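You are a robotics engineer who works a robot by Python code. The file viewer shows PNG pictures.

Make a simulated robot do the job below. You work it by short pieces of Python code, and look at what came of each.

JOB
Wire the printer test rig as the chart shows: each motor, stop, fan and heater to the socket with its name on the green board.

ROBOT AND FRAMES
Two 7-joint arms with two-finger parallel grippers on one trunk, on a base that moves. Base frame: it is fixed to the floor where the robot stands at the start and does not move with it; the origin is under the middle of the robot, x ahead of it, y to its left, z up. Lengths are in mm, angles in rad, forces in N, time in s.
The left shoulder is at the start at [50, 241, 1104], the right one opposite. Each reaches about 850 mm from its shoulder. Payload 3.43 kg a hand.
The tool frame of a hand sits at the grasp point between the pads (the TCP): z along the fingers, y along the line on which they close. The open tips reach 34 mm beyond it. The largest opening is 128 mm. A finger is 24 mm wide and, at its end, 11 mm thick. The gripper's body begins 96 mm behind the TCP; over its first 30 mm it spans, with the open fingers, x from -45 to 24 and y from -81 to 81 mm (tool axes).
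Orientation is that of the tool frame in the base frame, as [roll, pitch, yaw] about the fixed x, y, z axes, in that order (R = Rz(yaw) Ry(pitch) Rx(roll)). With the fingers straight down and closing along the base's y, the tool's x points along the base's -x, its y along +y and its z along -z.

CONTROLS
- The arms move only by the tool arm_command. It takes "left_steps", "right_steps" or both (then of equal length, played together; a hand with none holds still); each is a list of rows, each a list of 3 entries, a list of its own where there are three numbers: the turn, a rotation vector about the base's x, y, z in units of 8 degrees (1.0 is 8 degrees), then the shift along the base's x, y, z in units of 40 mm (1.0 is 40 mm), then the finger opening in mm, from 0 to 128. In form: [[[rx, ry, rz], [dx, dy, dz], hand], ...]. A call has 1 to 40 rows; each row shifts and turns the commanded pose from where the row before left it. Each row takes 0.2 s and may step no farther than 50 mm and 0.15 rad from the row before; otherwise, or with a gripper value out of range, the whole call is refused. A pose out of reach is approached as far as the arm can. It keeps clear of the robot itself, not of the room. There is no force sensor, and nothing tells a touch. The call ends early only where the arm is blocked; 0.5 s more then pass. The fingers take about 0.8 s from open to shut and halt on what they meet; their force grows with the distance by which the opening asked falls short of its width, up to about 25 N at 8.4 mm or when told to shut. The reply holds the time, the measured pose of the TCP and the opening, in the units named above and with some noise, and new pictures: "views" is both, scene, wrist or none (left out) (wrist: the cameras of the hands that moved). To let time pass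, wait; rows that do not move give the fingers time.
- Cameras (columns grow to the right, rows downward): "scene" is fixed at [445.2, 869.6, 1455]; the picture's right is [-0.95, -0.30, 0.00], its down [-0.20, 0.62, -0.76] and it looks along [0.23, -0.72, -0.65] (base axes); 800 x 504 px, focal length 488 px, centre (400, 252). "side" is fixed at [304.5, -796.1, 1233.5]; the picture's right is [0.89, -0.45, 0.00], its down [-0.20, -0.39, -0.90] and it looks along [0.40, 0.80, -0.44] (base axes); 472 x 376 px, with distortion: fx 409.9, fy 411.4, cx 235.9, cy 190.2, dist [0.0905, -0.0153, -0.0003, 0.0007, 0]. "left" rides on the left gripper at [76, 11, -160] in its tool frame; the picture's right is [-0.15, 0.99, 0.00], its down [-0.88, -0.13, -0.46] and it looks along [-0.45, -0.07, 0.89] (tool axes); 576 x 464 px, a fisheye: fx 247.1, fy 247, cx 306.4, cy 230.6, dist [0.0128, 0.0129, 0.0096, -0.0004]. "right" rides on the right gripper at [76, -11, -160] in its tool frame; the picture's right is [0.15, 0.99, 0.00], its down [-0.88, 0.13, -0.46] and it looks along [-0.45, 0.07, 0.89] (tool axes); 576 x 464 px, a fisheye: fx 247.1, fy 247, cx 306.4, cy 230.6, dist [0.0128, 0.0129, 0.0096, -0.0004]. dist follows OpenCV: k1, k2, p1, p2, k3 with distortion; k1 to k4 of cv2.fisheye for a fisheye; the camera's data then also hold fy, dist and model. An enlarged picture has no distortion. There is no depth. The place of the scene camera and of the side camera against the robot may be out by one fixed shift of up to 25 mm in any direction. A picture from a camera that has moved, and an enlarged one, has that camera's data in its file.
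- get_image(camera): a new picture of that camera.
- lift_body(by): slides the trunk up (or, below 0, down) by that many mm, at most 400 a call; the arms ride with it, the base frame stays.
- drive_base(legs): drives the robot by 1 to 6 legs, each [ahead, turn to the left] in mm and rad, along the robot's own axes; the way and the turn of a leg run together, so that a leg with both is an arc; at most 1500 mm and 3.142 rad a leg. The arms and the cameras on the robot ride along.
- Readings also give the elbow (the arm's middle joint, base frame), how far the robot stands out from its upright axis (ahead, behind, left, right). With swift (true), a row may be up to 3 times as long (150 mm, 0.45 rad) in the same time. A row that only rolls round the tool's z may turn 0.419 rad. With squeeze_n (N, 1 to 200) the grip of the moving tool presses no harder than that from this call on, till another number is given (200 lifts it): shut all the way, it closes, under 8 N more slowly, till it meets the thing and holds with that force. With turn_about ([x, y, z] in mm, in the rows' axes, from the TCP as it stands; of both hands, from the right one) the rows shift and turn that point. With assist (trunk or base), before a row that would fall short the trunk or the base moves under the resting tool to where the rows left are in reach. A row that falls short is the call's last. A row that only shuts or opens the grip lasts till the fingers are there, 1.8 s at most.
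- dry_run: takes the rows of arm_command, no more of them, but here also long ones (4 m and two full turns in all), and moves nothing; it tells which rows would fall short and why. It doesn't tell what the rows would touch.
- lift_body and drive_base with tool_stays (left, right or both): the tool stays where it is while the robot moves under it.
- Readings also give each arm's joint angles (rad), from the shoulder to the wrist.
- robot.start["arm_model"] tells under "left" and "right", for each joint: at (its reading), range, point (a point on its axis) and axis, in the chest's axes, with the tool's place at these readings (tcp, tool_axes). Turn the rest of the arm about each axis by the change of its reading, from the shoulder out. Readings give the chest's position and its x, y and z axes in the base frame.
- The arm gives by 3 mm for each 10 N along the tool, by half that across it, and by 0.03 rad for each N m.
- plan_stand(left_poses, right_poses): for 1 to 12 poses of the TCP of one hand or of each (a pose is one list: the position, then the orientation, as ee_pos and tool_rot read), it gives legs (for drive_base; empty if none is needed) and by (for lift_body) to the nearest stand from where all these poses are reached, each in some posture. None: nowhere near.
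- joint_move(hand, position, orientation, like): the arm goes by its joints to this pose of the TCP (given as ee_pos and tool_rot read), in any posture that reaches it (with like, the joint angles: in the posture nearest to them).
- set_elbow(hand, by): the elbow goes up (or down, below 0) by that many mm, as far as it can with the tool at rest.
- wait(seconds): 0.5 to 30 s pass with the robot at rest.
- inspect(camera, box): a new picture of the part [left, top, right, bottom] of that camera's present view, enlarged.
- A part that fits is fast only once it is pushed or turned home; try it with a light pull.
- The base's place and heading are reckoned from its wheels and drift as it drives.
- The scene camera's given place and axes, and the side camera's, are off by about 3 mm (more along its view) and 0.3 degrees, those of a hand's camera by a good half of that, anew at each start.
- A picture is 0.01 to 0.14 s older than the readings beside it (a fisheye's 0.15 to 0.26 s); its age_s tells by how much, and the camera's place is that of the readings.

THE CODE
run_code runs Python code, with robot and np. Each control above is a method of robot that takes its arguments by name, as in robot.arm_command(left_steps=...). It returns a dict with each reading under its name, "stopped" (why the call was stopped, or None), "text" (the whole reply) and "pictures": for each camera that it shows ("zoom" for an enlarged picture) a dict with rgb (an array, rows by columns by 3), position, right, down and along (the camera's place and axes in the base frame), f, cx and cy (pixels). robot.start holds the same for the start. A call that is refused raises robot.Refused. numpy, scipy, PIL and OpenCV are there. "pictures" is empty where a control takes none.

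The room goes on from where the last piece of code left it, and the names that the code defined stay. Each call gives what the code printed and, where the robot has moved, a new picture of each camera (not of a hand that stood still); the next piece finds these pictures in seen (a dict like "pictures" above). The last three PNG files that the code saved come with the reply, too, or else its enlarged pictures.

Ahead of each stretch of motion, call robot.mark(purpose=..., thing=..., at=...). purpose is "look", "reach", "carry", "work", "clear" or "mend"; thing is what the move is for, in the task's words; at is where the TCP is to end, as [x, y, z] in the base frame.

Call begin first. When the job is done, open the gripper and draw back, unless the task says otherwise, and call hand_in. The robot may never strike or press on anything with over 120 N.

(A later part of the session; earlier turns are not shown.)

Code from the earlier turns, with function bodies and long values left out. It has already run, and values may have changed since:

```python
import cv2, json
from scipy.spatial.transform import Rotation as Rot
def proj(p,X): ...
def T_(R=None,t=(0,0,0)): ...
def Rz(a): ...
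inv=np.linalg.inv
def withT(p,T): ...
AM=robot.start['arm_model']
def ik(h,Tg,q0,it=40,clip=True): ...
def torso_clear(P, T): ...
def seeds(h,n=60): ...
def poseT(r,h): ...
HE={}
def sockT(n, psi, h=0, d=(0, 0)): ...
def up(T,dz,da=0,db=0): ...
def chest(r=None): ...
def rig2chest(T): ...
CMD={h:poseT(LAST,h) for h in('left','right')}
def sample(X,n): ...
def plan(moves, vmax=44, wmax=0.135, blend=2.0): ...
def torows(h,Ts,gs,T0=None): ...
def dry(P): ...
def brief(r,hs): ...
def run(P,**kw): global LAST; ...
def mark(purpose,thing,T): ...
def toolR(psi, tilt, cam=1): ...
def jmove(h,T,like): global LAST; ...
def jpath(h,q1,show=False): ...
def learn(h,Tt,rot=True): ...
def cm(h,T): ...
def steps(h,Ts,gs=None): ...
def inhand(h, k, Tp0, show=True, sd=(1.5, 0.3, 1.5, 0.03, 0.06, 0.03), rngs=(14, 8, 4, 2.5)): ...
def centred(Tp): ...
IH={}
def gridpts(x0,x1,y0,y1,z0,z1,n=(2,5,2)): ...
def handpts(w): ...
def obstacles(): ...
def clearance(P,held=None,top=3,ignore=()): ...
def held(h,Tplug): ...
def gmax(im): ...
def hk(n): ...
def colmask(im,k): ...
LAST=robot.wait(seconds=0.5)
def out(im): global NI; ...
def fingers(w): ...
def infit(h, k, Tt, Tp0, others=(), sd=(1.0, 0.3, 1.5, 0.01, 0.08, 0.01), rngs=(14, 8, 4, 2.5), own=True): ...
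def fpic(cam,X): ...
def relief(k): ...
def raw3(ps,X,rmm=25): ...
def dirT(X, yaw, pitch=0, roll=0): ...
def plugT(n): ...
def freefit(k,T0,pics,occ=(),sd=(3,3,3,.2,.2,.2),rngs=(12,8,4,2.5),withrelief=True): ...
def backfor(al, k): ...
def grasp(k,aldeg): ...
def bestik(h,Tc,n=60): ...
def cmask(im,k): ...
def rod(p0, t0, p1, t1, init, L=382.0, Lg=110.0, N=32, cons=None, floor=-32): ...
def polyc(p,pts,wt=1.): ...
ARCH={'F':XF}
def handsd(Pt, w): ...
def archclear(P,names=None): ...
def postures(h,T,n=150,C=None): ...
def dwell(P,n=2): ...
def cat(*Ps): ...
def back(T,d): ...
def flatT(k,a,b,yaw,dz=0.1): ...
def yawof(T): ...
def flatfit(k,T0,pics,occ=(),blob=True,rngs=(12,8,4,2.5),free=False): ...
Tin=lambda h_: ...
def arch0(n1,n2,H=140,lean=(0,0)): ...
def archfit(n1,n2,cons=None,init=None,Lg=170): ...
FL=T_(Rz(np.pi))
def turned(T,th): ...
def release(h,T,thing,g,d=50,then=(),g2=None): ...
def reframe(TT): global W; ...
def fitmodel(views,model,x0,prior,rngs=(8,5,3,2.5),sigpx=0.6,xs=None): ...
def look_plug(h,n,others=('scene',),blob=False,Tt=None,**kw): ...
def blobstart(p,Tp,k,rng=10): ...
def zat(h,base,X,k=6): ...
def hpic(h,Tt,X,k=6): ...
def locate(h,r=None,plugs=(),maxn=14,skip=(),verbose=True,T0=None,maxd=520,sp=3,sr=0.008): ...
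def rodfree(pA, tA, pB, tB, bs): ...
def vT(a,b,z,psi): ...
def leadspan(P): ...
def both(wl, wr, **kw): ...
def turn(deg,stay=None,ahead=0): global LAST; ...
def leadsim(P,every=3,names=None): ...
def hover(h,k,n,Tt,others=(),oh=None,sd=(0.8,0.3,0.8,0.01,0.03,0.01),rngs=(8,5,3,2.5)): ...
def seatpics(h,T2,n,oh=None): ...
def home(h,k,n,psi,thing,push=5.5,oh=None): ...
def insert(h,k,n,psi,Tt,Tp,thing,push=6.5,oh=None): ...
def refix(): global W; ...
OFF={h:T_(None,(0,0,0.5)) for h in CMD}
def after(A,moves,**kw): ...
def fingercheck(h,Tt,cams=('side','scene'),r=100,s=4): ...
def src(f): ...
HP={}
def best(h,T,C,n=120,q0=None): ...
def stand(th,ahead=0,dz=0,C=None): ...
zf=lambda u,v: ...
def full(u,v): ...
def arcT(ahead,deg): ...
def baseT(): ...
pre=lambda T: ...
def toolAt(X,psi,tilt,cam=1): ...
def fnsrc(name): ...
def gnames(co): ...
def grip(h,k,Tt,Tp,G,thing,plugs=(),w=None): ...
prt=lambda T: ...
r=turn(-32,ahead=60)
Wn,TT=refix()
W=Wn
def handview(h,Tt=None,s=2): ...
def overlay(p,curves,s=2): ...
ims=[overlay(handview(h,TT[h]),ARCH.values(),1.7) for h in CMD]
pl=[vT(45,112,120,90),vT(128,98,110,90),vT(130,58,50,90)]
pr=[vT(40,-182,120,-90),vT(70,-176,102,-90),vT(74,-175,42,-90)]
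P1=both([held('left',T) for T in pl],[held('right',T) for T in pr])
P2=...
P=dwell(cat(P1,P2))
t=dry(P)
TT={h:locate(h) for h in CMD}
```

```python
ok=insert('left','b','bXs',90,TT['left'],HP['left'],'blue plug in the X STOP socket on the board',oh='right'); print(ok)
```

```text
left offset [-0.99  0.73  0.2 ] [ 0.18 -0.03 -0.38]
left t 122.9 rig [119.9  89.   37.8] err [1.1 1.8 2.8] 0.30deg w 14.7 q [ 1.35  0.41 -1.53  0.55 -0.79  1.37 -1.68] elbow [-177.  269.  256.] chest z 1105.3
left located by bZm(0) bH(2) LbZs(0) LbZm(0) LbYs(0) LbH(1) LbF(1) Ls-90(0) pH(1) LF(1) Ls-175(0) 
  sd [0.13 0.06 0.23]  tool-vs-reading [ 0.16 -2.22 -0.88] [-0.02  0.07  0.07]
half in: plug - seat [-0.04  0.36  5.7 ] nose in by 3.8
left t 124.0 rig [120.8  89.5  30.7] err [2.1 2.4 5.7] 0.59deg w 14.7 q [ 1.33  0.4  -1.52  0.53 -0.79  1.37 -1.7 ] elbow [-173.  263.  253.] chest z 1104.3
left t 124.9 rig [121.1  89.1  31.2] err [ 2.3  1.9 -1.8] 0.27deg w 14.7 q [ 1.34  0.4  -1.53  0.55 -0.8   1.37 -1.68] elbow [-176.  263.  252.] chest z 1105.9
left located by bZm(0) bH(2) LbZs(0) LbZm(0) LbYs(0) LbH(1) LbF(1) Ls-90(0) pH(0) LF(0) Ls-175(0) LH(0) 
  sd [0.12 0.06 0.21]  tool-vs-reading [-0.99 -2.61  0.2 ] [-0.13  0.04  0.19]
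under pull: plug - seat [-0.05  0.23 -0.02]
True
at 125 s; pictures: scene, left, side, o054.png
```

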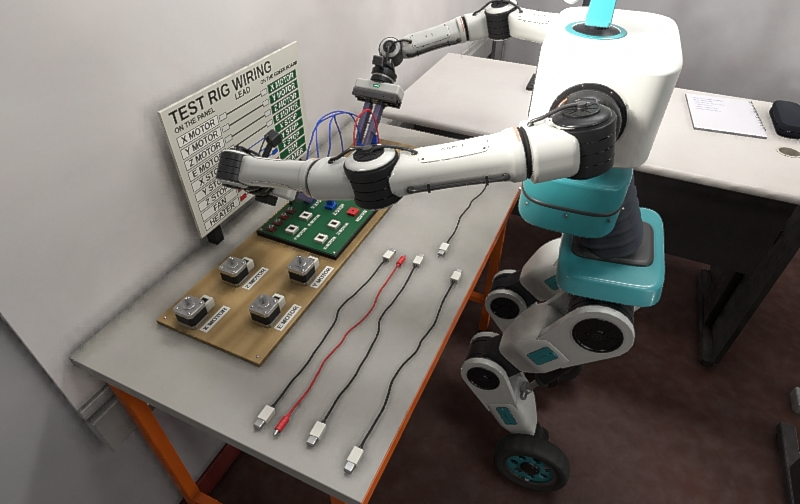

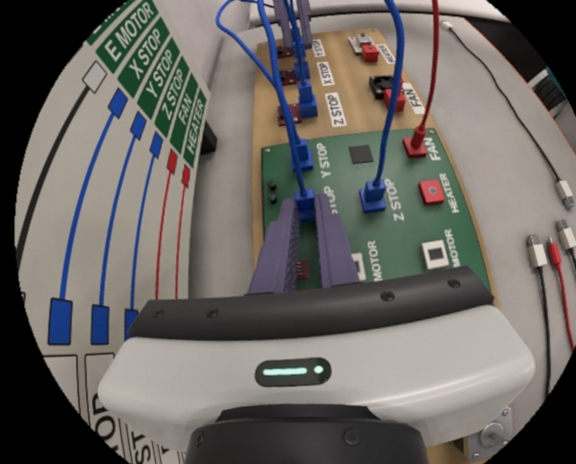

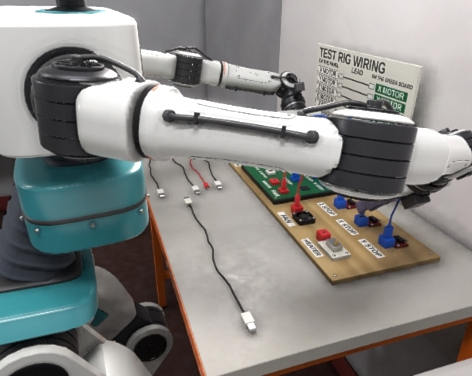

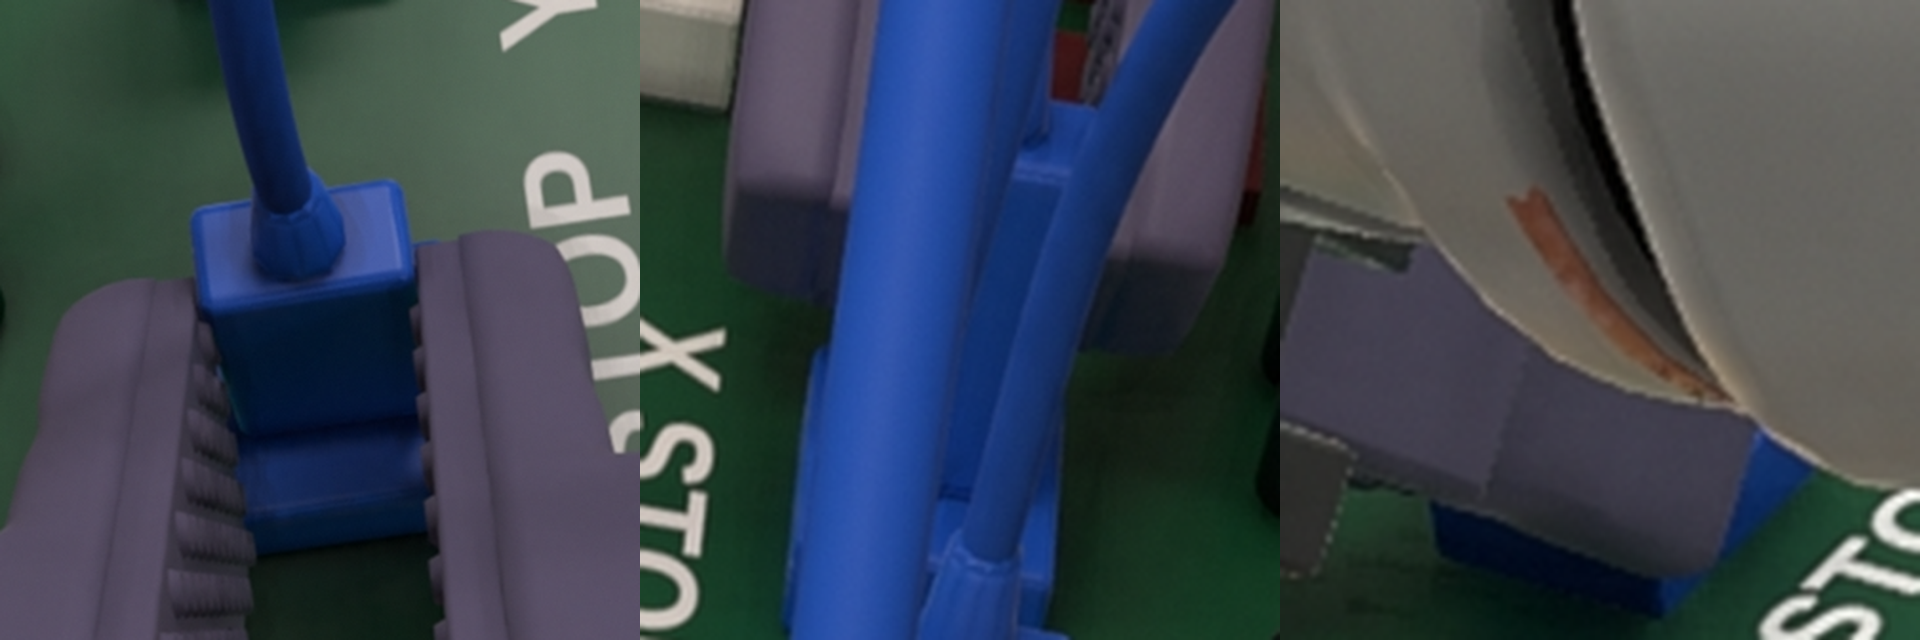

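```python
TT['right']=locate('right')
ok=insert('right','b','pXs',-90,TT['right'],HP['right'],'blue plug in the X STOP socket on the panel',oh='left'); print(ok)
```

```text
right located by pH(1) LH(1) Ls-90(1) bH(1) LF(1) LbYs(1) bEm(1) bZm(0) LbF(1) LbXs(0) LbZs(1) bXm(0) 
  sd [0.15 0.07 0.24]  tool-vs-reading [-0.98 -1.41 -1.21] [-0.04 -0.02 -0.12]
right offset [ 1.14 -0.33  1.63] [-0.24 -0.05  0.06]
right t 126.4 rig [ 105.8 -204.3   39.6] err [-0.3  0.4  3.1] 0.30deg w 15.0 q [ 1.47  0.65 -1.82  1.07 -0.61  1.02 -1.49] elbow [-157. -492.  288.] chest z 1102.3
right located by pH(1) LH(1) Ls-90(1) LF(1) bH(1) LbYs(1) bEm(1) bZm(0) LbF(1) LbXs(0) LbZs(1) bXm(0) 
  sd [0.15 0.07 0.23]  tool-vs-reading [-0.25 -1.08 -1.91] [0.15 0.1  0.08]
half in: plug - seat [ 0.5  -0.95  6.35] nose in by 3.2
right t 127.5 rig [ 105.1 -203.9   32.5] err [-0.7  0.1  6. ] 0.55deg w 15.0 q [ 1.45  0.65 -1.81  1.06 -0.6   1.02 -1.51] elbow [-159. -491.  283.] chest z 1102.3
right t 128.4 rig [ 104.8 -202.4   32.7] err [-0.8  1.6 -1.8] 0.24deg w 15.0 q [ 1.46  0.65 -1.82  1.08 -0.62  1.   -1.48] elbow [-155. -491.  284.] chest z 1101.2
right located by pH(1) LH(1) Ls-90(1) LF(1) bH(1) LbYs(1) bEm(1) bZm(0) LbF(1) LbXs(0) LbZs(1) 
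  sd [0.15 0.07 0.27]  tool-vs-reading [ 0.34 -2.32 -1.36] [-0.05 -0.02 -0.07]
under pull: plug - seat [ 0.19 -0.66 -0.3 ]
True
at 128 s; pictures: scene, right, side, o055.png
```

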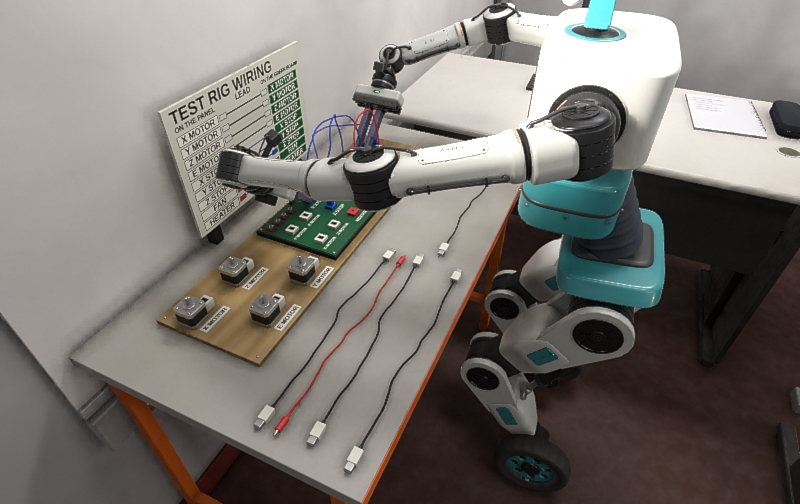

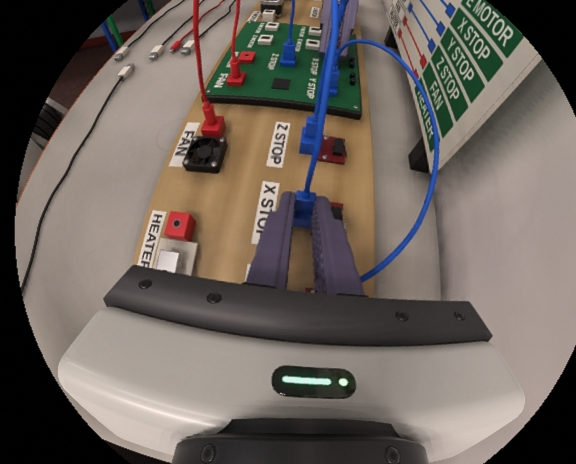

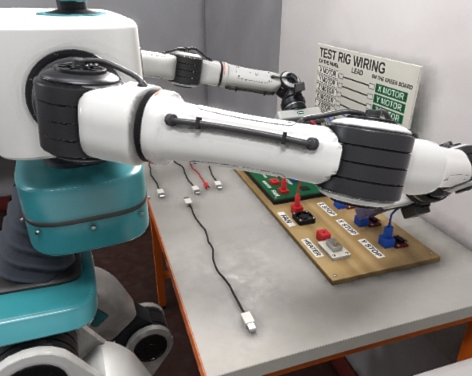

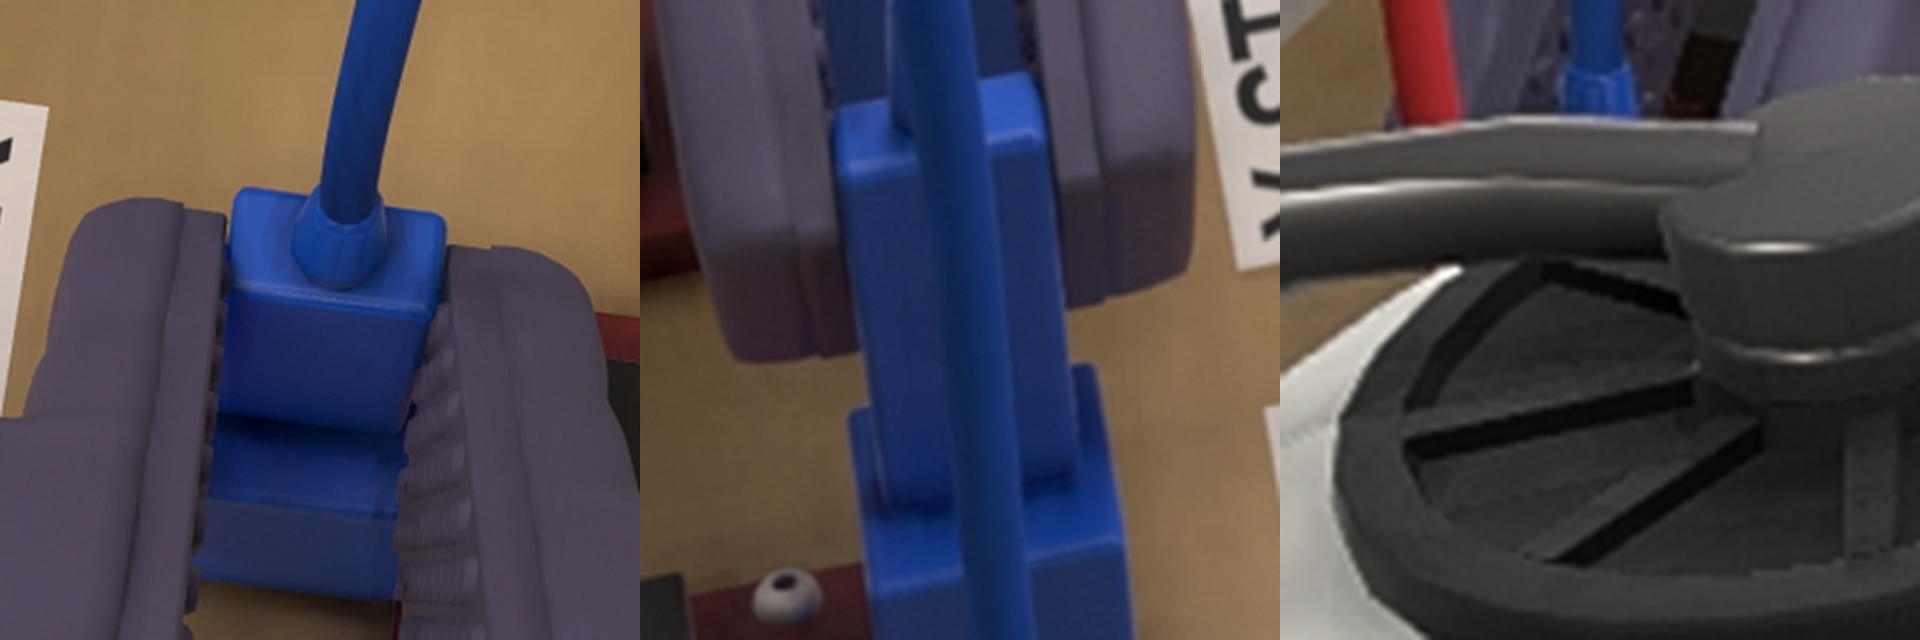

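```python
ARCH['Xs']=archfit('bXs','pXs')
def chestAt(a,b,th,z=322): return T_(Rz(np.radians(th)),(a,b,z))
SEED={h:seeds(h,60) for h in CMD}
def marg(h,T,C,j7=None,ret=False):
    Tc=inv(C)@T; q,err,Pj=ik(h,Tc,SEED[h],it=30); lo,hi=np.array(AM[h]['range']).T
    mg=np.minimum(q-lo,hi-q); mg[:,3]=np.minimum(hi[3]-q[:,3],q[:,3]-0.25); m=mg.min(1); tc=torso_clear(Pj,Tc)
    ok=(err<1)&(q[:,1]<1.9)&(Pj[:,3,2]>-120)&(q[:,5]>0)&(tc>0)&(q[:,2]<0)
    if j7 is not None: ok&=(np.sign(q[:,6])==j7)
    if not ok.any(): return (-1,None) if ret else -1
    i=np.nonzero(ok)[0][np.argmax(m[ok])]; return (round(float(m[i]),2),q[i].round(2)) if ret else round(float(m[i]),2)
Gw=lambda al:grasp('w',al)@FL
def plugtool(T,G): return T@G
print('insertions: left at panel (camera on top), right at board; lean 45')
for a,b,th in [(-488,-100,3),(-488,0,0),(-488,0,-12),(-488,100,0),(-488,100,-15),(-488,200,-15),(-488,200,-25)]:
    C=chestAt(a,b,th)
    print((a,b,th),'L',[(lambda r:(r[0],None if r[1] is None else float(r[1][6])))(marg('left',sockT(n,-90)@Gw(45),C,ret=True)) for n in('pXm','pZm','pEm','pYm')],'R',[marg('right',sockT(n,-90)@Gw(45),C) for n in('bXm','bZm','bEm','bYm')])
```

```text
insertions: left at panel (camera on top), right at board; lean 45
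(-488, -100, 3) L [(0.47, 1.97), (0.42, 2.14), (0.34, 2.46), (0.29, 2.65)] R [0.34, 0.53, 0.33, -1]
(-488, 0, 0) L [(0.42, 2.18), (0.34, 2.26), (0.28, 2.66), (0.23, 2.77)] R [0.59, 0.75, 0.56, 0.38]
(-488, 0, -12) L [(0.36, 2.33), (0.28, 2.47), (0.23, 2.77), (0.07, 2.93)] R [0.25, 0.41, -1, -1]
(-488, 100, 0) L [(0.35, 2.26), (-1, None), (0.24, 2.76), (0.24, 2.75)] R [0.87, 0.89, 0.81, 0.68]
(-488, 100, -15) L [(0.27, 2.49), (0.25, 2.55), (0.06, 2.94), (0.02, 2.98)] R [0.45, 0.58, 0.1, -1]
(-488, 200, -15) L [(0.24, 2.55), (0.21, 2.43), (0.02, 2.99), (0.11, 2.89)] R [0.68, 0.78, 0.17, 0.18]
(-488, 200, -25) L [(0.19, 2.67), (0.24, 2.66), (-1, None), (0.0, 2.95)] R [0.37, 0.46, -1, -1]
at 128 s; pictures: none, as the robot has not moved
```

```python
print('picks, flipped 45')
PK={n:flatT('w',*plugT(n)[:2,3],90 if n[-1]=='L' else -90) for n in('K1L','K1R','K2L','K2R','K3L','K3R')}
for a,b,th in [(-550,-120,45),(-550,-120,55),(-540,0,30),(-540,0,40),(-530,100,20),(-530,100,30),(-520,200,10),(-520,200,20),(-500,300,0),(-500,300,10)]:
    C=chestAt(a,b,th)
    print((a,b,th),'L',[marg('left',PK[n+'L']@Gw(45),C) for n in('K1','K2','K3')],'R',[marg('right',PK[n+'R']@Gw(45),C) for n in('K1','K2','K3')])
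```

```text
picks, flipped 45
(-550, -120, 45) L [-1, 0.4, 0.35] R [-1, -1, -1]
(-550, -120, 55) L [-1, 0.07, 0.38] R [0.13, 0.19, 0.21]
(-540, 0, 30) L [0.39, 0.24, 0.21] R [0.05, 0.08, -1]
(-540, 0, 40) L [0.38, 0.32, 0.26] R [0.19, 0.29, 0.18]
(-530, 100, 20) L [0.21, 0.22, 0.19] R [0.13, 0.14, 0.03]
(-530, 100, 30) L [0.24, 0.26, 0.23] R [0.25, 0.3, 0.19]
(-520, 200, 10) L [0.31, 0.25, 0.22] R [0.23, 0.24, -1]
(-520, 200, 20) L [0.35, 0.27, 0.18] R [0.28, 0.32, -1]
(-500, 300, 0) L [0.21, 0.18, -1] R [0.29, 0.34, -1]
(-500, 300, 10) L [0.23, 0.33, -1] R [0.3, 0.31, -1]
at 128 s; pictures: none, as the robot has not moved
```

```python
PK.update({n:flatT('w',*plugT(n)[:2,3],90 if n[-1]=='L' else -90) for n in('K4L','K4R')})
for al in (35,40):
  print('alpha',al)
  for z in (260,320,380):
    C=chestAt(-488,-100,3.2,z); print(' K4 z',z,marg('left',PK['K4L']@Gw(al),C,ret=True),marg('right',PK['K4R']@Gw(al),C,ret=True),'ins',marg('left',sockT('pXm',-90)@Gw(al),C),marg('right',sockT('bXm',-90)@Gw(al),C))
  for a,b,th in [(-540,50,35),(-570,50,35),(-570,50,45),(-560,120,30)]:
    for z in (260,320):
      C=chestAt(a,b,th,z)
      print(' ',(a,b,th,z),'L',[marg('left',PK[n+'L']@Gw(al),C) for n in('K1','K2','K3')],'R',[marg('right',PK[n+'R']@Gw(al),C) for n in('K1','K2','K3')])
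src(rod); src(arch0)
```

```text
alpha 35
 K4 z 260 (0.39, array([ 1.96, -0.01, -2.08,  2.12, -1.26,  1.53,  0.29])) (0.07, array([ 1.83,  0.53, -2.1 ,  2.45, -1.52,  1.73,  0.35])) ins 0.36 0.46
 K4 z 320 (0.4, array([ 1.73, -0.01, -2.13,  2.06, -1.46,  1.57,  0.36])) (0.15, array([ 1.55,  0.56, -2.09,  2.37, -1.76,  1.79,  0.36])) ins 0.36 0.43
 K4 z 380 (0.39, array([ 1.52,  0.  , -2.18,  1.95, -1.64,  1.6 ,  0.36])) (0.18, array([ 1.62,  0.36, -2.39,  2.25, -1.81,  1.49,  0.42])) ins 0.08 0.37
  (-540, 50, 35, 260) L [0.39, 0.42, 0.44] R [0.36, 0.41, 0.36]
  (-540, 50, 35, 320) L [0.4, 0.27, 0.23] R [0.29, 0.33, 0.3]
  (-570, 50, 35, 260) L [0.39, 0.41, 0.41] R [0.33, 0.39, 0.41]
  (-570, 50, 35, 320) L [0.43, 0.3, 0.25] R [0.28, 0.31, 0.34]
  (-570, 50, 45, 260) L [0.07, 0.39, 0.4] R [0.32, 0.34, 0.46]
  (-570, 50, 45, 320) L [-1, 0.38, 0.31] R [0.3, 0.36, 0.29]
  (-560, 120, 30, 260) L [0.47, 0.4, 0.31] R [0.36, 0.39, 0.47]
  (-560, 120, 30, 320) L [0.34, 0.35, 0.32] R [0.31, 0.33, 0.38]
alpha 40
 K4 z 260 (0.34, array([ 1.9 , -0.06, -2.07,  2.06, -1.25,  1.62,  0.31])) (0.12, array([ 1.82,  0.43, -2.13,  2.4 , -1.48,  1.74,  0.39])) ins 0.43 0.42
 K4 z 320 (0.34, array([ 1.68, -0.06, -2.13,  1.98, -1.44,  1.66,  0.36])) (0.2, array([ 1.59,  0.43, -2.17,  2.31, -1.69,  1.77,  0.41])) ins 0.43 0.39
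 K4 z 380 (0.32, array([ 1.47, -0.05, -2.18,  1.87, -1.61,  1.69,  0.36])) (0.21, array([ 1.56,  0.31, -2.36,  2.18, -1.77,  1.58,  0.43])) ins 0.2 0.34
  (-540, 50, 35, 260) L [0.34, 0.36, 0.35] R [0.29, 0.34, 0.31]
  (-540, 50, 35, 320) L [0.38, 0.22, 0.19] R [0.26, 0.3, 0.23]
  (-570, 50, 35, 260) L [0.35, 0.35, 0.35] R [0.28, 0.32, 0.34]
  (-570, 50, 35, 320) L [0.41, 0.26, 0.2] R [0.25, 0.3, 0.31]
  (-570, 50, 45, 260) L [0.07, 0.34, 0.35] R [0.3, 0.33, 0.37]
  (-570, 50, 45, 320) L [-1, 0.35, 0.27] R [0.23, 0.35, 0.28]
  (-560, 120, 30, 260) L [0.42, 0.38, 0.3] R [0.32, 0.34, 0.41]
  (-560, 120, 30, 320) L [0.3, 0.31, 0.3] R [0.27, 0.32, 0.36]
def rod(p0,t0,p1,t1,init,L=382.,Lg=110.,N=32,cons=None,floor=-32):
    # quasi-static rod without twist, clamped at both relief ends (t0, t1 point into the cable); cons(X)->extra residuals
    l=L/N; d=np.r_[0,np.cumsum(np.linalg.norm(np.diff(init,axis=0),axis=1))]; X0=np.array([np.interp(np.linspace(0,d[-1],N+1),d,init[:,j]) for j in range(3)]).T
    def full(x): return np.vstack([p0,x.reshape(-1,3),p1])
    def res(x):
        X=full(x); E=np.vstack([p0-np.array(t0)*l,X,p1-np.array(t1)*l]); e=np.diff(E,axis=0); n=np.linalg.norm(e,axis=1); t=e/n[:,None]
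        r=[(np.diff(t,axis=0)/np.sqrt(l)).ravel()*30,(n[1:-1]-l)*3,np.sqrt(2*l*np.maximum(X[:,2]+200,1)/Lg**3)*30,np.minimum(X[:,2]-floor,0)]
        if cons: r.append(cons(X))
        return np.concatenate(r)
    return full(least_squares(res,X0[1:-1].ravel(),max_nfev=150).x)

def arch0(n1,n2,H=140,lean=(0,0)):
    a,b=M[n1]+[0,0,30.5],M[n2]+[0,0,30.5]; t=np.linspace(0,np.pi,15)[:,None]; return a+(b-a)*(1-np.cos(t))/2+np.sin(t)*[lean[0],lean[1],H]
at 128 s; pictures: none, as the robot has not moved
```

```python
Gm=Gw(35); print(np.round(Gm,2))
GL=PK['K4L']@Gm; GR=PK['K4R']@Gm
SL=held('left',sockT('bXs',90)); SR=held('right',sockT('pXs',-90))
L1=toolAt((-222,75,75),90,3)
A={**steps('left',[SL,SL],[0,24]),**steps('right',[SR,SR],[0,22])}
B=after(A,{'left':dict(w=[cm('left',back(SL,50)),up(back(SL,85),0,-60,35),toolAt((-80,170,100),90,22),L1],g=24),
           'right':dict(w=[cm('right',back(SR,48)),up(back(SR,75),0,-45,0),toolAt((-110,-320,85),-90,5),up(GR,20)],g=[22,22,25,25])})
PA=dwell(cat(A,B)); archclear(PA); clearance(PA); dry(PA)
# the rest of the cycle, nominal
IHs=dict(IH); IH['left']=inv(Gm); IH['right']=inv(Gm)
RH=held('right',dirT((-229.4,-346,-14),-90,55))
PB=after(PA,{'right':dict(w=[GR,RH],g=24)}); PC=after(cat(PA,PB),{'left':dict(w=[up(GL,20),GL],g=24)})
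dry(cat(PA,PB,PC)); IH.update(IHs)
```

```text
[[ -0.57  -0.    -0.82  29.83]
 [  0.    -1.     0.     0.  ]
 [ -0.82  -0.     0.57 -31.6 ]
 [  0.     0.     0.     1.  ]]
near arches {('l', 'Xs', 'fing'): (10, 0), ('r', 'Ys', 'fing'): (4, 3), ('r', 'Xs', 'fing'): (6, 0)}
clearance {'l body': (29.9, 'chart', 1), 'l cam': (71.1, 'chart', 1), 'l wrist': (57.4, 'chart', 1), 'l fing': (-2.6, 'plug bXs', 0), 'r body': (44.6, 'chart', 1), 'r cam': (84.4, 'chart', 2), 'r wrist': (97.1, 'chart', 0), 'r fing': (-2.4, 'plug pXs', 0)}
  between hands 136
rows 19 | every row is in reach
rows 37 | right hand would fall short: row 23, 24, 25, 26, 27, 28 (row 23: joint 4 at its end (1 is at the shoulder); short by 3.0 mm and 0.07 rad; another posture of the arm reaches the last pose; with assist the robot looks for a place from which the rows are in reach)
at 128 s; pictures: scene, side
```

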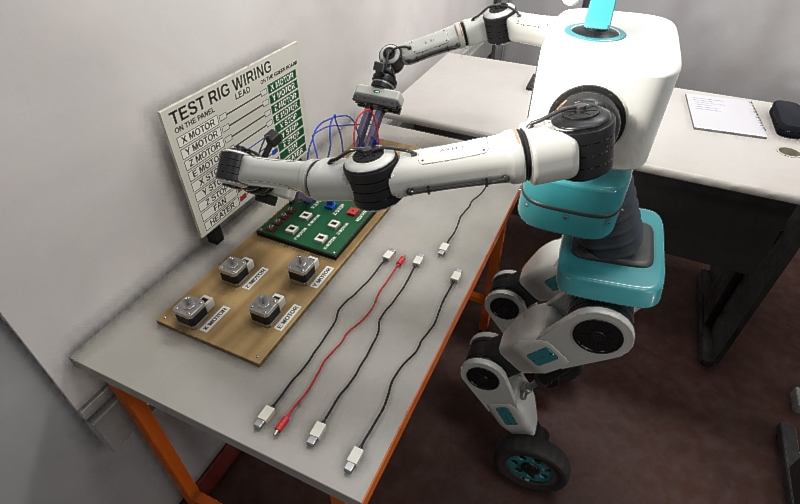

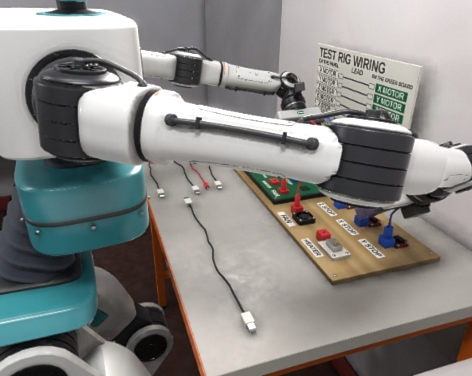

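```python
R1=toolAt((-175,-345,70),-90,-8)
B=after(A,{'left':dict(w=[cm('left',back(SL,50)),up(back(SL,85),0,-60,35),toolAt((-110,150,100),90,12),toolAt((-205,70,55),90,-32),up(GL,20)],g=[24,24,25,25,25]),
           'right':dict(w=[cm('right',back(SR,48)),up(back(SR,75),0,-45,0),R1],g=[22,22,25],vmax=30)})
PA=dwell(cat(A,B)); archclear(PA); clearance(PA); dry(PA)
IHs=dict(IH); IH['left']=inv(Gm); IH['right']=inv(Gm)
LH=held('left',dirT((-229.1,46,-14),90,55))
PB=after(PA,{'left':dict(w=[GL,LH],g=24)}); PC=after(cat(PA,PB),{'right':dict(w=[up(GR,20),GR],g=24)})
PP=cat(PA,PB,PC); dry(PP); clearance(cat(PB,PC))
def rolled(X,ph,pitch0=0):
    # L plug: nose toward +b pitched by pitch0, then turned by the share ph of the way to (nose down, hand on the right)
    R0=dirT(X,90,pitch0)[:3,:3]; R1_=vT(0,0,0,-90)[:3,:3]; rv=Rot.from_matrix(R1_@R0.T).as_rotvec(); zt=(R0@Gm[:3,:3])[:,2]+(R1_@Gm[:3,:3])[:,2]
    if rv@zt<0: rv=rv*(1-2*np.pi/np.linalg.norm(rv))
    return T_(Rot.from_rotvec(rv*ph).as_matrix()@R0,X)
for ph in (0,.25,.5,.75,1):
    T=rolled((0,0,0),ph,55); print(ph,'nose',T[:3,2].round(2),'tool z',(T@Gm)[:3,2].round(2),'cam',(T@Gm)[:3,0].round(2))
IH.update(IHs)
```

```text
near arches {('l', 'Xs', 'fing'): (10, 0), ('r', 'Ys', 'fing'): (0, 4), ('r', 'Xs', 'fing'): (6, 0)}
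clearance {'l body': (29.9, 'chart', 1), 'l cam': (71.1, 'chart', 1), 'l wrist': (57.4, 'chart', 1), 'l fing': (-2.6, 'plug bXs', 0), 'r body': (44.6, 'chart', 1), 'r cam': (84.4, 'chart', 2), 'r wrist': (97.1, 'chart', 0), 'r fing': (-2.4, 'plug pXs', 0)}
  between hands 67
rows 21 | every row is in reach
rows 37 | every row is in reach
clearance {'l body': (110.5, 'table', 1), 'l cam': (111.1, 'table', 0), 'l wrist': (161.2, 'table', 0), 'l fing': (4.9, 'table', 2), 'r body': (44.6, 'chart', 9), 'r cam': (84.5, 'chart', 9), 'r wrist': (97.1, 'chart', 0), 'r fing': (-2.4, 'plug pXs', 0)}
  between hands 170
0 nose [ 0.    0.57 -0.82] tool z [-0.   -0.34 -0.94] cam [ 0.   -0.94  0.34]
0.25 nose [ 0.21  0.49 -0.85] tool z [-0.43 -0.17 -0.89] cam [-0.56 -0.72  0.41]
0.5 nose [ 0.3   0.29 -0.91] tool z [-0.61  0.24 -0.76] cam [-0.79 -0.18  0.58]
0.75 nose [ 0.21  0.08 -0.97] tool z [-0.43  0.65 -0.63] cam [-0.56  0.35  0.75]
1 nose [ 0. -0. -1.] tool z [-0.    0.82 -0.57] cam [-0.    0.57  0.82]
at 128 s; pictures: scene, side
```

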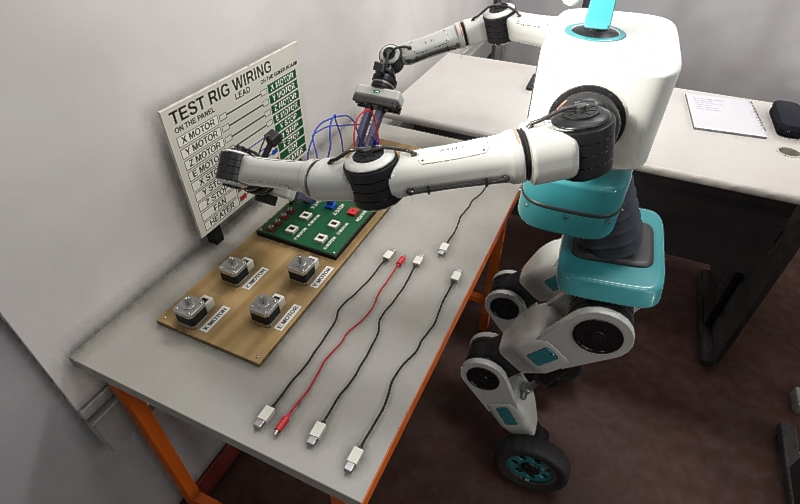

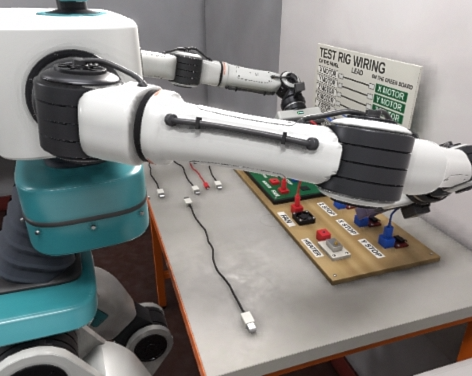

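```python
for al in (55,50):
  print('alpha',al)
  for z in (260,320):
    C=chestAt(-488,-100,3.2,z); print(' K4 z',z,marg('left',PK['K4L']@Gw(al),C,ret=True),marg('right',PK['K4R']@Gw(al),C,ret=True),'ins',marg('left',sockT('pXm',-90)@Gw(al),C),marg('right',sockT('bXm',-90)@Gw(al),C))
  for a,b,th in [(-570,50,35),(-600,50,40),(-570,120,30),(-600,120,35)]:
    for z in (220,270,320):
      C=chestAt(a,b,th,z)
      print(' ',(a,b,th,z),'L',[marg('left',PK[n+'L']@Gw(al),C) for n in('K1','K2','K3')],'R',[marg('right',PK[n+'R']@Gw(al),C) for n in('K1','K2','K3')])
  for a,b,th in [(-488,0,0),(-488,60,0),(-488,120,-3)]:
    for z in (220,270,320):
      C=chestAt(a,b,th,z)
      print(' ins',(a,b,th,z),'L',[marg('left',sockT(n,-90)@Gw(al),C) for n in('pXm','pZm','pEm','pYm')],'R',[marg('right',sockT(n,-90)@Gw(al),C) for n in('bXm','bZm','bEm','bYm')])
```

```text
alpha 55
 K4 z 260 (0.13, array([ 1.74, -0.21, -2.11,  1.86, -1.23,  1.88,  0.35])) (0.24, array([ 1.88,  0.08, -2.33,  2.23, -1.3 ,  1.67,  0.42])) ins 0.48 0.25
 K4 z 320 (0.12, array([ 1.54, -0.22, -2.18,  1.76, -1.38,  1.89,  0.36])) (0.2, array([ 1.65,  0.09, -2.37,  2.12, -1.47,  1.71,  0.46])) ins 0.46 0.23
  (-570, 50, 35, 220) L [0.25, 0.29, 0.28] R [0.05, 0.13, 0.14]
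  (-570, 50, 35, 270) L [0.3, 0.22, 0.19] R [0.1, 0.14, 0.16]
  (-570, 50, 35, 320) L [0.3, 0.15, 0.13] R [0.11, 0.17, 0.14]
  (-600, 50, 40, 220) L [0.02, 0.28, 0.3] R [0.08, 0.14, 0.21]
  (-600, 50, 40, 270) L [-1, 0.23, 0.22] R [0.1, 0.13, 0.19]
  (-600, 50, 40, 320) L [-1, 0.27, 0.14] R [0.11, 0.16, 0.23]
  (-570, 120, 30, 220) L [0.28, 0.24, 0.16] R [0.14, 0.19, 0.24]
  (-570, 120, 30, 270) L [0.24, 0.29, 0.24] R [0.14, 0.17, 0.23]
  (-570, 120, 30, 320) L [0.2, 0.23, 0.23] R [0.15, 0.22, 0.23]
  (-600, 120, 35, 220) L [0.15, 0.29, 0.24] R [0.1, 0.13, 0.23]
  (-600, 120, 35, 270) L [0.1, 0.25, 0.3] R [0.15, 0.18, 0.24]
  (-600, 120, 35, 320) L [0.0, 0.2, 0.24] R [0.16, 0.22, 0.25]
 ins (-488, 0, 0, 220) L [0.31, 0.33, 0.32, 0.28] R [0.51, 0.67, 0.5, 0.31]
 ins (-488, 0, 0, 270) L [0.38, 0.34, 0.25, 0.29] R [0.51, 0.67, 0.49, 0.3]
 ins (-488, 0, 0, 320) L [0.45, 0.38, 0.34, 0.26] R [0.49, 0.66, 0.48, 0.28]
 ins (-488, 60, 0, 220) L [0.35, 0.27, 0.31, 0.24] R [0.69, 0.84, 0.67, 0.51]
 ins (-488, 60, 0, 270) L [0.34, 0.35, 0.33, 0.25] R [0.69, 0.84, 0.67, 0.51]
 ins (-488, 60, 0, 320) L [0.41, 0.37, 0.33, 0.23] R [0.67, 0.83, 0.65, 0.49]
 ins (-488, 120, -3, 220) L [0.34, 0.22, 0.28, 0.21] R [0.77, 0.81, 0.72, 0.59]
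 ins (-488, 120, -3, 270) L [0.31, 0.3, 0.25, 0.21] R [0.77, 0.92, 0.72, 0.58]
 ins (-488, 120, -3, 320) L [0.37, 0.34, 0.22, 0.19] R [0.76, 0.9, 0.7, 0.56]
alpha 50
 K4 z 260 (0.21, array([ 1.8 , -0.17, -2.09,  1.93, -1.23,  1.79,  0.34])) (0.22, array([ 1.79,  0.25, -2.2 ,  2.29, -1.4 ,  1.79,  0.44])) ins 0.48 0.32
 K4 z 320 (0.18, array([ 1.58, -0.16, -2.15,  1.84, -1.41,  1.83,  0.36])) (0.23, array([ 1.68,  0.16, -2.34,  2.18, -1.51,  1.67,  0.46])) ins 0.47 0.3
  (-570, 50, 35, 220) L [0.3, 0.35, 0.34] R [0.13, 0.21, 0.19]
  (-570, 50, 35, 270) L [0.32, 0.25, 0.23] R [0.16, 0.19, 0.22]
  (-570, 50, 35, 320) L [0.34, 0.18, 0.15] R [0.19, 0.24, 0.17]
  (-600, 50, 40, 220) L [0.05, 0.33, 0.34] R [0.12, 0.16, 0.26]
  (-600, 50, 40, 270) L [-1, 0.26, 0.25] R [0.16, 0.22, 0.27]
  (-600, 50, 40, 320) L [-1, 0.29, 0.18] R [0.14, 0.24, 0.29]
  (-570, 120, 30, 220) L [0.33, 0.27, 0.19] R [0.17, 0.21, 0.27]
  (-570, 120, 30, 270) L [0.29, 0.33, 0.29] R [0.21, 0.23, 0.29]
  (-570, 120, 30, 320) L [0.23, 0.26, 0.25] R [0.2, 0.24, 0.28]
  (-600, 120, 35, 220) L [0.18, 0.33, 0.26] R [0.15, 0.16, 0.28]
  (-600, 120, 35, 270) L [0.14, 0.3, 0.34] R [0.2, 0.23, 0.31]
  (-600, 120, 35, 320) L [0.07, 0.25, 0.27] R [0.19, 0.25, 0.27]
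 ins (-488, 0, 0, 220) L [0.3, 0.29, 0.29, 0.22] R [0.56, 0.72, 0.56, 0.38]
 ins (-488, 0, 0, 270) L [0.37, 0.33, 0.25, 0.27] R [0.56, 0.72, 0.55, 0.37]
 ins (-488, 0, 0, 320) L [0.43, 0.35, 0.31, 0.24] R [0.54, 0.71, 0.52, 0.34]
 ins (-488, 60, 0, 220) L [0.32, 0.23, 0.25, 0.17] R [0.74, 0.89, 0.72, 0.57]
 ins (-488, 60, 0, 270) L [0.32, 0.3, 0.32, 0.23] R [0.74, 0.89, 0.71, 0.56]
 ins (-488, 60, 0, 320) L [0.39, 0.35, 0.29, 0.22] R [0.72, 0.87, 0.69, 0.54]
 ins (-488, 120, -3, 220) L [0.3, 0.18, 0.22, 0.15] R [0.82, 0.88, 0.77, 0.64]
 ins (-488, 120, -3, 270) L [0.3, 0.25, 0.23, 0.22] R [0.82, 0.96, 0.76, 0.63]
 ins (-488, 120, -3, 320) L [0.34, 0.27, 0.2, 0.2] R [0.8, 0.91, 0.73, 0.6]
at 128 s; pictures: none, as the robot has not moved
```

```python
GmL,GmR=Gw(45),Gw(55)
GL=PK['K4L']@GmL; GR=PK['K4R']@GmR
def tpl(h,X,R): return T_(R,np.array(X,float)-R@IH[h][:3,3])
def RL(t,ph): return toolR(90,-t,1)@Rz(np.radians(ph))
R1=toolAt((-175,-345,70),-90,-8)
B=after(A,{'left':dict(w=[cm('left',back(SL,50)),up(back(SL,85),0,-60,35),toolAt((-110,150,100),90,8),toolAt((-205,70,55),90,-36),up(GL,20)],g=[24,24,25,25,25]),
           'right':dict(w=[cm('right',back(SR,48)),up(back(SR,80),0,-48,0),R1],g=[22,22,25],vmax=30)})
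PA=dwell(cat(A,B)); archclear(PA); clearance(PA); dry(PA)
IHs=dict(IH); IH['left']=inv(GmL); IH['right']=inv(GmR)
LH=held('left',dirT((-229.1,46,-14),90,52))
PB=after(PA,{'left':dict(w=[GL,LH],g=24)}); PC=after(cat(PA,PB),{'right':dict(w=[up(GR,20),GR],g=24)})
PP=cat(PA,PB,PC); dry(PP)
def carryX():
    wl=[tpl('left',(-215,75,25),RL(0,10)),tpl('left',(-150,190,70),RL(10,55)),tpl('left',(-40,310,85),RL(25,115)),tpl('left',(85,408,65),RL(42,172)),held('left',sockT('pXm',-90,18.5))]
    wr=[held('right',dirT(X,-90,p_)) for X,p_ in(((-229,-325,-3),25),((-215,-170,25),50),((-190,40,45),75),((-130,205,45),90),((-110,235,40),90))]
    return dwell(both(wl,wr))
c0=dict(CMD)
for h in CMD: CMD[h]=PP[h][0][-1]
try:
    PD=carryX(); leadspan(PD); archclear(PD); clearance(PD,{'left':'w','right':'w'})
finally: CMD.update(c0); IH.update(IHs)
dry(cat(PP,PD))
```

```text
near arches {('l', 'Xs', 'fing'): (10, 0), ('r', 'Ys', 'fing'): (0, 4), ('r', 'Xs', 'fing'): (6, 0)}
clearance {'l body': (29.9, 'chart', 1), 'l cam': (71.1, 'chart', 1), 'l wrist': (57.4, 'chart', 1), 'l fing': (-2.6, 'plug bXs', 0), 'r body': (44.6, 'chart', 1), 'r cam': (84.4, 'chart', 2), 'r wrist': (97.1, 'chart', 0), 'r fing': (-2.4, 'plug pXs', 0)}
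  between hands 65
rows 22 | every row is in reach
rows 41 | every row is in reach
span [369. 366. 360. 355. 351. 346. 342. 338. 335. 332. 328. 323. 317. 312. 307. 303. 299. 296. 294. 292. 291. 290. 290. 290. 290. 291. 293. 292. 291. 291. 291.
 291.]
near arches {}
clearance {'l body': (35.5, 'chart', 29), 'l cam': (75.5, 'chart', 29), 'l wrist': (62.9, 'chart', 31), 'l fing': (19.3, 'motor pXm', 31), 'l plug': (5.6, 'pXm', 31), 'r body': (69.2, 'table', 0), 'r cam': (37.6, 'table', 0), 'r wrist': (94.2, 'table', 0), 'r fing': (1.4, 'table', 0), 'r plug': (0.2, 'table', 0)}
  between hands 86
rows 73 | left hand would fall short: row 31, 32, 33, 34, 35, 36, 37 (row 31: joint 7 at its end (1 is at the shoulder); short by 6.0 mm and 0.035 rad; another posture of the arm reaches the last pose; with assist the robot looks for a place from which the rows are in reach)
at 128 s; pictures: scene, side
```

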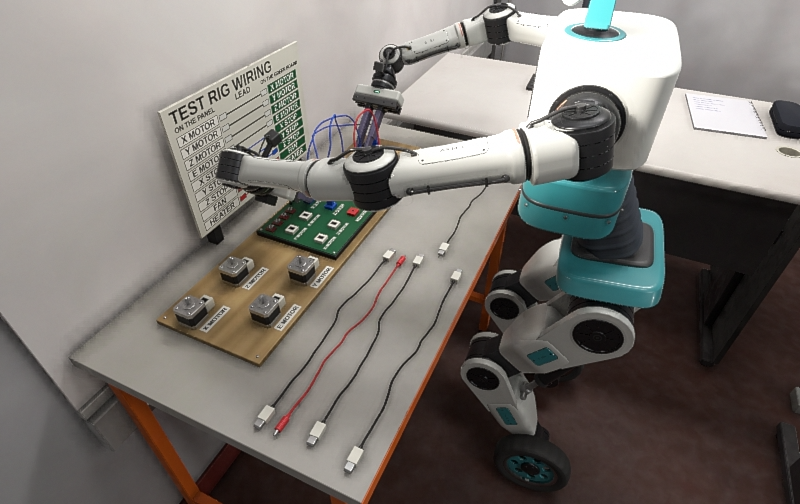

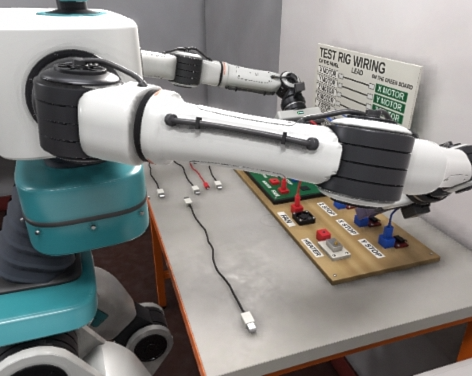

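```python
def trace(h,Ts,q0=None,every=3,C=None):
    q=np.array(LAST[h+'_joint angles'] if q0 is None else q0,float); Ci=inv(chest()) if C is None else inv(W@C); o=[]
    for i,T in enumerate(Ts):
        qq,err,Pj=ik(h,Ci@T,q,it=15,clip=False); q=qq[0]; o.append(q)
        if every and (i%every==0 or i==len(Ts)-1): print(i,q.round(2),round(float(err[0]),1))
    return np.array(o)
Q=trace('left',cat(PP,PD)['left'][0],every=4)
print(AM['left']['axis'][-1],AM['left']['tool_axes'],AM['right']['axis'][-1],AM['right']['tool_axes'])
```

```text
0 [ 1.34  0.41 -1.53  0.57 -0.8   1.36 -1.67] 0.0
4 [ 1.4   0.61 -1.52  0.75 -0.79  1.42 -1.63] 0.0
8 [ 1.61  1.04 -1.67  1.63 -1.12  1.27 -1.13] 0.0
12 [ 1.8   0.92 -1.8   2.16 -1.49  1.48 -0.41] 0.0
16 [ 1.76  0.29 -1.94  2.15 -1.49  1.75  0.19] 0.0
20 [ 1.61 -0.07 -2.04  1.94 -1.42  1.85  0.37] 0.0
24 [ 1.62  0.05 -2.02  2.05 -1.52  1.73  0.36] 0.0
28 [ 1.67  0.53 -1.91  2.38 -1.7   1.42  0.21] 0.0
32 [ 1.65  0.8  -1.89  2.46 -1.75  1.24  0.04] 0.0
36 [ 1.65  0.8  -1.89  2.46 -1.75  1.24  0.04] 0.0
40 [ 1.65  0.8  -1.89  2.46 -1.75  1.24  0.04] 0.0
44 [ 1.77  0.79 -1.84  2.44 -1.58  1.37 -0.16] 0.0
48 [ 1.86  0.91 -1.84  2.33 -1.48  1.52 -0.86] 0.0
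52 [ 1.91  0.98 -1.85  2.18 -1.5   1.66 -1.58] 0.0
56 [ 1.91  0.94 -1.9   1.96 -1.59  1.74 -2.26] 0.0
60 [ 1.9   0.87 -1.96  1.74 -1.71  1.74 -2.91] 0.0
64 [ 1.84  0.7  -2.04  1.4  -1.8   1.69 -3.55] 0.0
68 [ 1.71  0.5  -2.13  0.99 -1.89  1.54 -4.16] 0.0
72 [ 1.6   0.4  -2.15  0.77 -1.9   1.46 -4.31] 0.0
[-0.0004, 0.0, 1.0] [[-1.0, -0.0005, -0.0004], [-0.0005, 1.0, 0.0], [0.0004, 0.0, -1.0]] [0.0005, -0.0004, -1.0] [[-1.0, 0.0001, -0.0005], [0.0001, 1.0, -0.0004], [0.0005, -0.0004, -1.0]]
at 128 s; pictures: none, as the robot has not moved
```

```python
GmL,GmR=Gw(55),Gw(55)
GL=PK['K4L']@GmL; GR=PK['K4R']@GmR
R1=toolAt((-170,-370,70),-90,0)
B=after(A,{'left':dict(w=[cm('left',back(SL,50)),up(back(SL,85),0,-60,35),toolAt((-110,150,100),90,4),toolAt((-205,65,50),90,-45),up(GL,20)],g=[24,24,25,25,25]),
           'right':dict(w=[cm('right',back(SR,48)),up(back(SR,80),0,-48,0),R1],g=[22,22,25],vmax=30)})
PA=dwell(cat(A,B)); archclear(PA); clearance(PA); dry(PA)
IHs=dict(IH); IH['left']=inv(GmL); IH['right']=inv(GmR)
LH=held('left',dirT((-229.1,48,-14),90,50))
PB=after(PA,{'left':dict(w=[GL,LH],g=24)}); PC=after(cat(PA,PB),{'right':dict(w=[up(GR,20),GR],g=24)})
PP=cat(PA,PB,PC); dry(PP)
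def carryE():
    wl=[tpl('left',X,RL(t_,ph)) for X,t_,ph in(((-215,75,25),2,-12),((-170,190,60),8,-60),((-110,330,75),20,-120),((-55,435,75),32,-170),((-28,435,70),35,-180),((-10,364,55),35,-180))]+[held('left',sockT('pEm',-90,18.5))]
    wr=[held('right',dirT(X,-90,p_)) for X,p_ in(((-229,-315,0),28),((-205,-130,30),55),((-140,55,55),80),((-15,185,70),90),((85,185,55),90),((90,127,28),90))]+[held('right',sockT('bEm',-90,18.5))]
    return dwell(both(wl,wr))
c0=dict(CMD)
for h in CMD: CMD[h]=PP[h][0][-1]
try:
    PD=carryE(); leadspan(PD); archclear(PD); clearance(PD,{'left':'w','right':'w'})
finally: CMD.update(c0); IH.update(IHs)
dry(cat(PP,PD)); Q=trace('left',cat(PP,PD)['left'][0],every=6); Q=trace('right',cat(PP,PD)['right'][0],every=6)
```

```text
near arches {('l', 'Xs', 'fing'): (10, 0), ('r', 'Ys', 'fing'): (0, 4), ('r', 'Xs', 'fing'): (6, 0)}
clearance {'l body': (29.9, 'chart', 1), 'l cam': (51.1, 'table', 22), 'l wrist': (57.4, 'chart', 1), 'l fing': (-2.6, 'plug bXs', 0), 'r body': (44.6, 'chart', 1), 'r cam': (84.4, 'chart', 2), 'r wrist': (97.1, 'chart', 0), 'r fing': (-2.4, 'plug pXs', 0)}
  between hands 114
rows 23 | every row is in reach
rows 42 | every row is in reach
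span [370. 365. 359. 352. 345. 337. 329. 321. 313. 306. 299. 294. 291. 289. 286. 283. 281. 278. 275. 272. 269. 266. 263. 260. 258. 256. 257. 263. 270. 268. 262.
 262. 263. 263. 263.]
near arches {('r', 'Zs', 'body'): (-21, 31), ('r', 'Zs', 'wrist'): (0, 30), ('r', 'Xs', 'body'): (-4, 34), ('r', 'F', 'body'): (-2, 32), ('r', 'Zs', 'fing'): (5, 30), ('r', 'Xs', 'fing'): (10, 34), ('r', 'Xs', 'wrist'): (9, 32), ('r', 'F', 'wrist'): (25, 32), ('r', 'Ys', 'body'): (28, 32)}
clearance {'l body': (81.4, 'shaft pYm', 32), 'l cam': (167.6, 'shaft pYm', 32), 'l wrist': (146.3, 'shaft pYm', 34), 'l fing': (16.6, 'motor pEm', 34), 'l plug': (5.6, 'pEm', 34), 'r body': (60.0, 'chart', 34), 'r cam': (37.6, 'table', 0), 'r wrist': (87.0, 'chart', 31), 'r fing': (1.4, 'table', 0), 'r plug': (0.2, 'table', 0)}
  between hands 58
rows 77 | right hand would fall short: row 36 (row 36: the arm would meet the robot's body; short by 29.0 mm and 0.0 rad; another posture of the arm reaches the last pose; with assist the robot looks for a place from which the rows are in reach)
0 [ 1.34  0.41 -1.53  0.57 -0.8   1.36 -1.67] 0.0
6 [ 1.46  0.89 -1.56  1.18 -0.87  1.34 -1.47] 0.0
12 [ 1.82  0.9  -1.81  2.13 -1.49  1.5  -0.43] 0.0
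18 [ 1.66 -0.03 -2.04  1.94 -1.4   1.9   0.32] 0.0
24 [ 1.55 -0.15 -2.11  1.83 -1.42  1.88  0.37] 0.0
30 [ 1.68  0.53 -1.9   2.38 -1.68  1.43  0.21] 0.0
36 [ 1.68  0.56 -1.9   2.39 -1.69  1.41  0.19] 0.0
42 [ 1.69  0.58 -1.89  2.4  -1.68  1.41  0.2 ] 0.0
48 [ 1.82  0.88 -1.84  2.41 -1.54  1.47  0.36] 0.0
54 [ 1.91  1.1  -1.87  2.28 -1.55  1.63  0.76] 0.0
60 [ 1.93  1.17 -1.92  2.08 -1.7   1.72  1.23] 0.0
66 [ 1.89  1.14 -1.96  1.85 -1.9   1.72  1.77] 0.0
72 [ 1.75  0.86 -1.95  1.63 -1.94  1.72  2.27] 0.0
76 [ 1.69  0.8  -1.96  1.59 -1.96  1.67  2.32] 0.0
0 [ 1.46  0.65 -1.81  1.07 -0.62  1.02 -1.49] 0.0
6 [ 1.63  0.96 -1.88  1.44 -0.71  1.03 -1.36] 0.0
12 [ 2.05  1.27 -2.15  2.2  -1.41  1.23 -0.65] 0.0
18 [ 2.11  1.32 -2.2   2.41 -1.56  1.41 -0.46] 0.0
24 [ 2.11  1.32 -2.2   2.41 -1.56  1.41 -0.46] 0.0
30 [ 2.11  1.32 -2.2   2.41 -1.56  1.41 -0.46] 0.0
36 [ 1.92  0.66 -2.23  2.42 -1.62  1.58  0.18] 0.0
42 [ 1.64  0.16 -2.31  2.15 -1.5   1.75  0.47] 0.0
48 [ 1.84  0.44 -1.98  2.37 -1.49  1.5   0.35] 0.0
54 [ 1.78  0.34 -1.77  2.18 -1.5   1.28  0.3 ] 0.0
60 [ 1.67  0.22 -1.68  1.9  -1.58  1.07  0.19] 0.0
66 [ 1.55 -0.03 -1.59  1.31 -1.47  0.99 -0.21] 0.0
72 [ 1.43 -0.24 -1.45  0.49 -1.31  1.11 -0.91] 0.0
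76 [ 1.41 -0.16 -1.46  0.6  -1.32  1.09 -0.88] 0.0
at 128 s; pictures: scene, side
```

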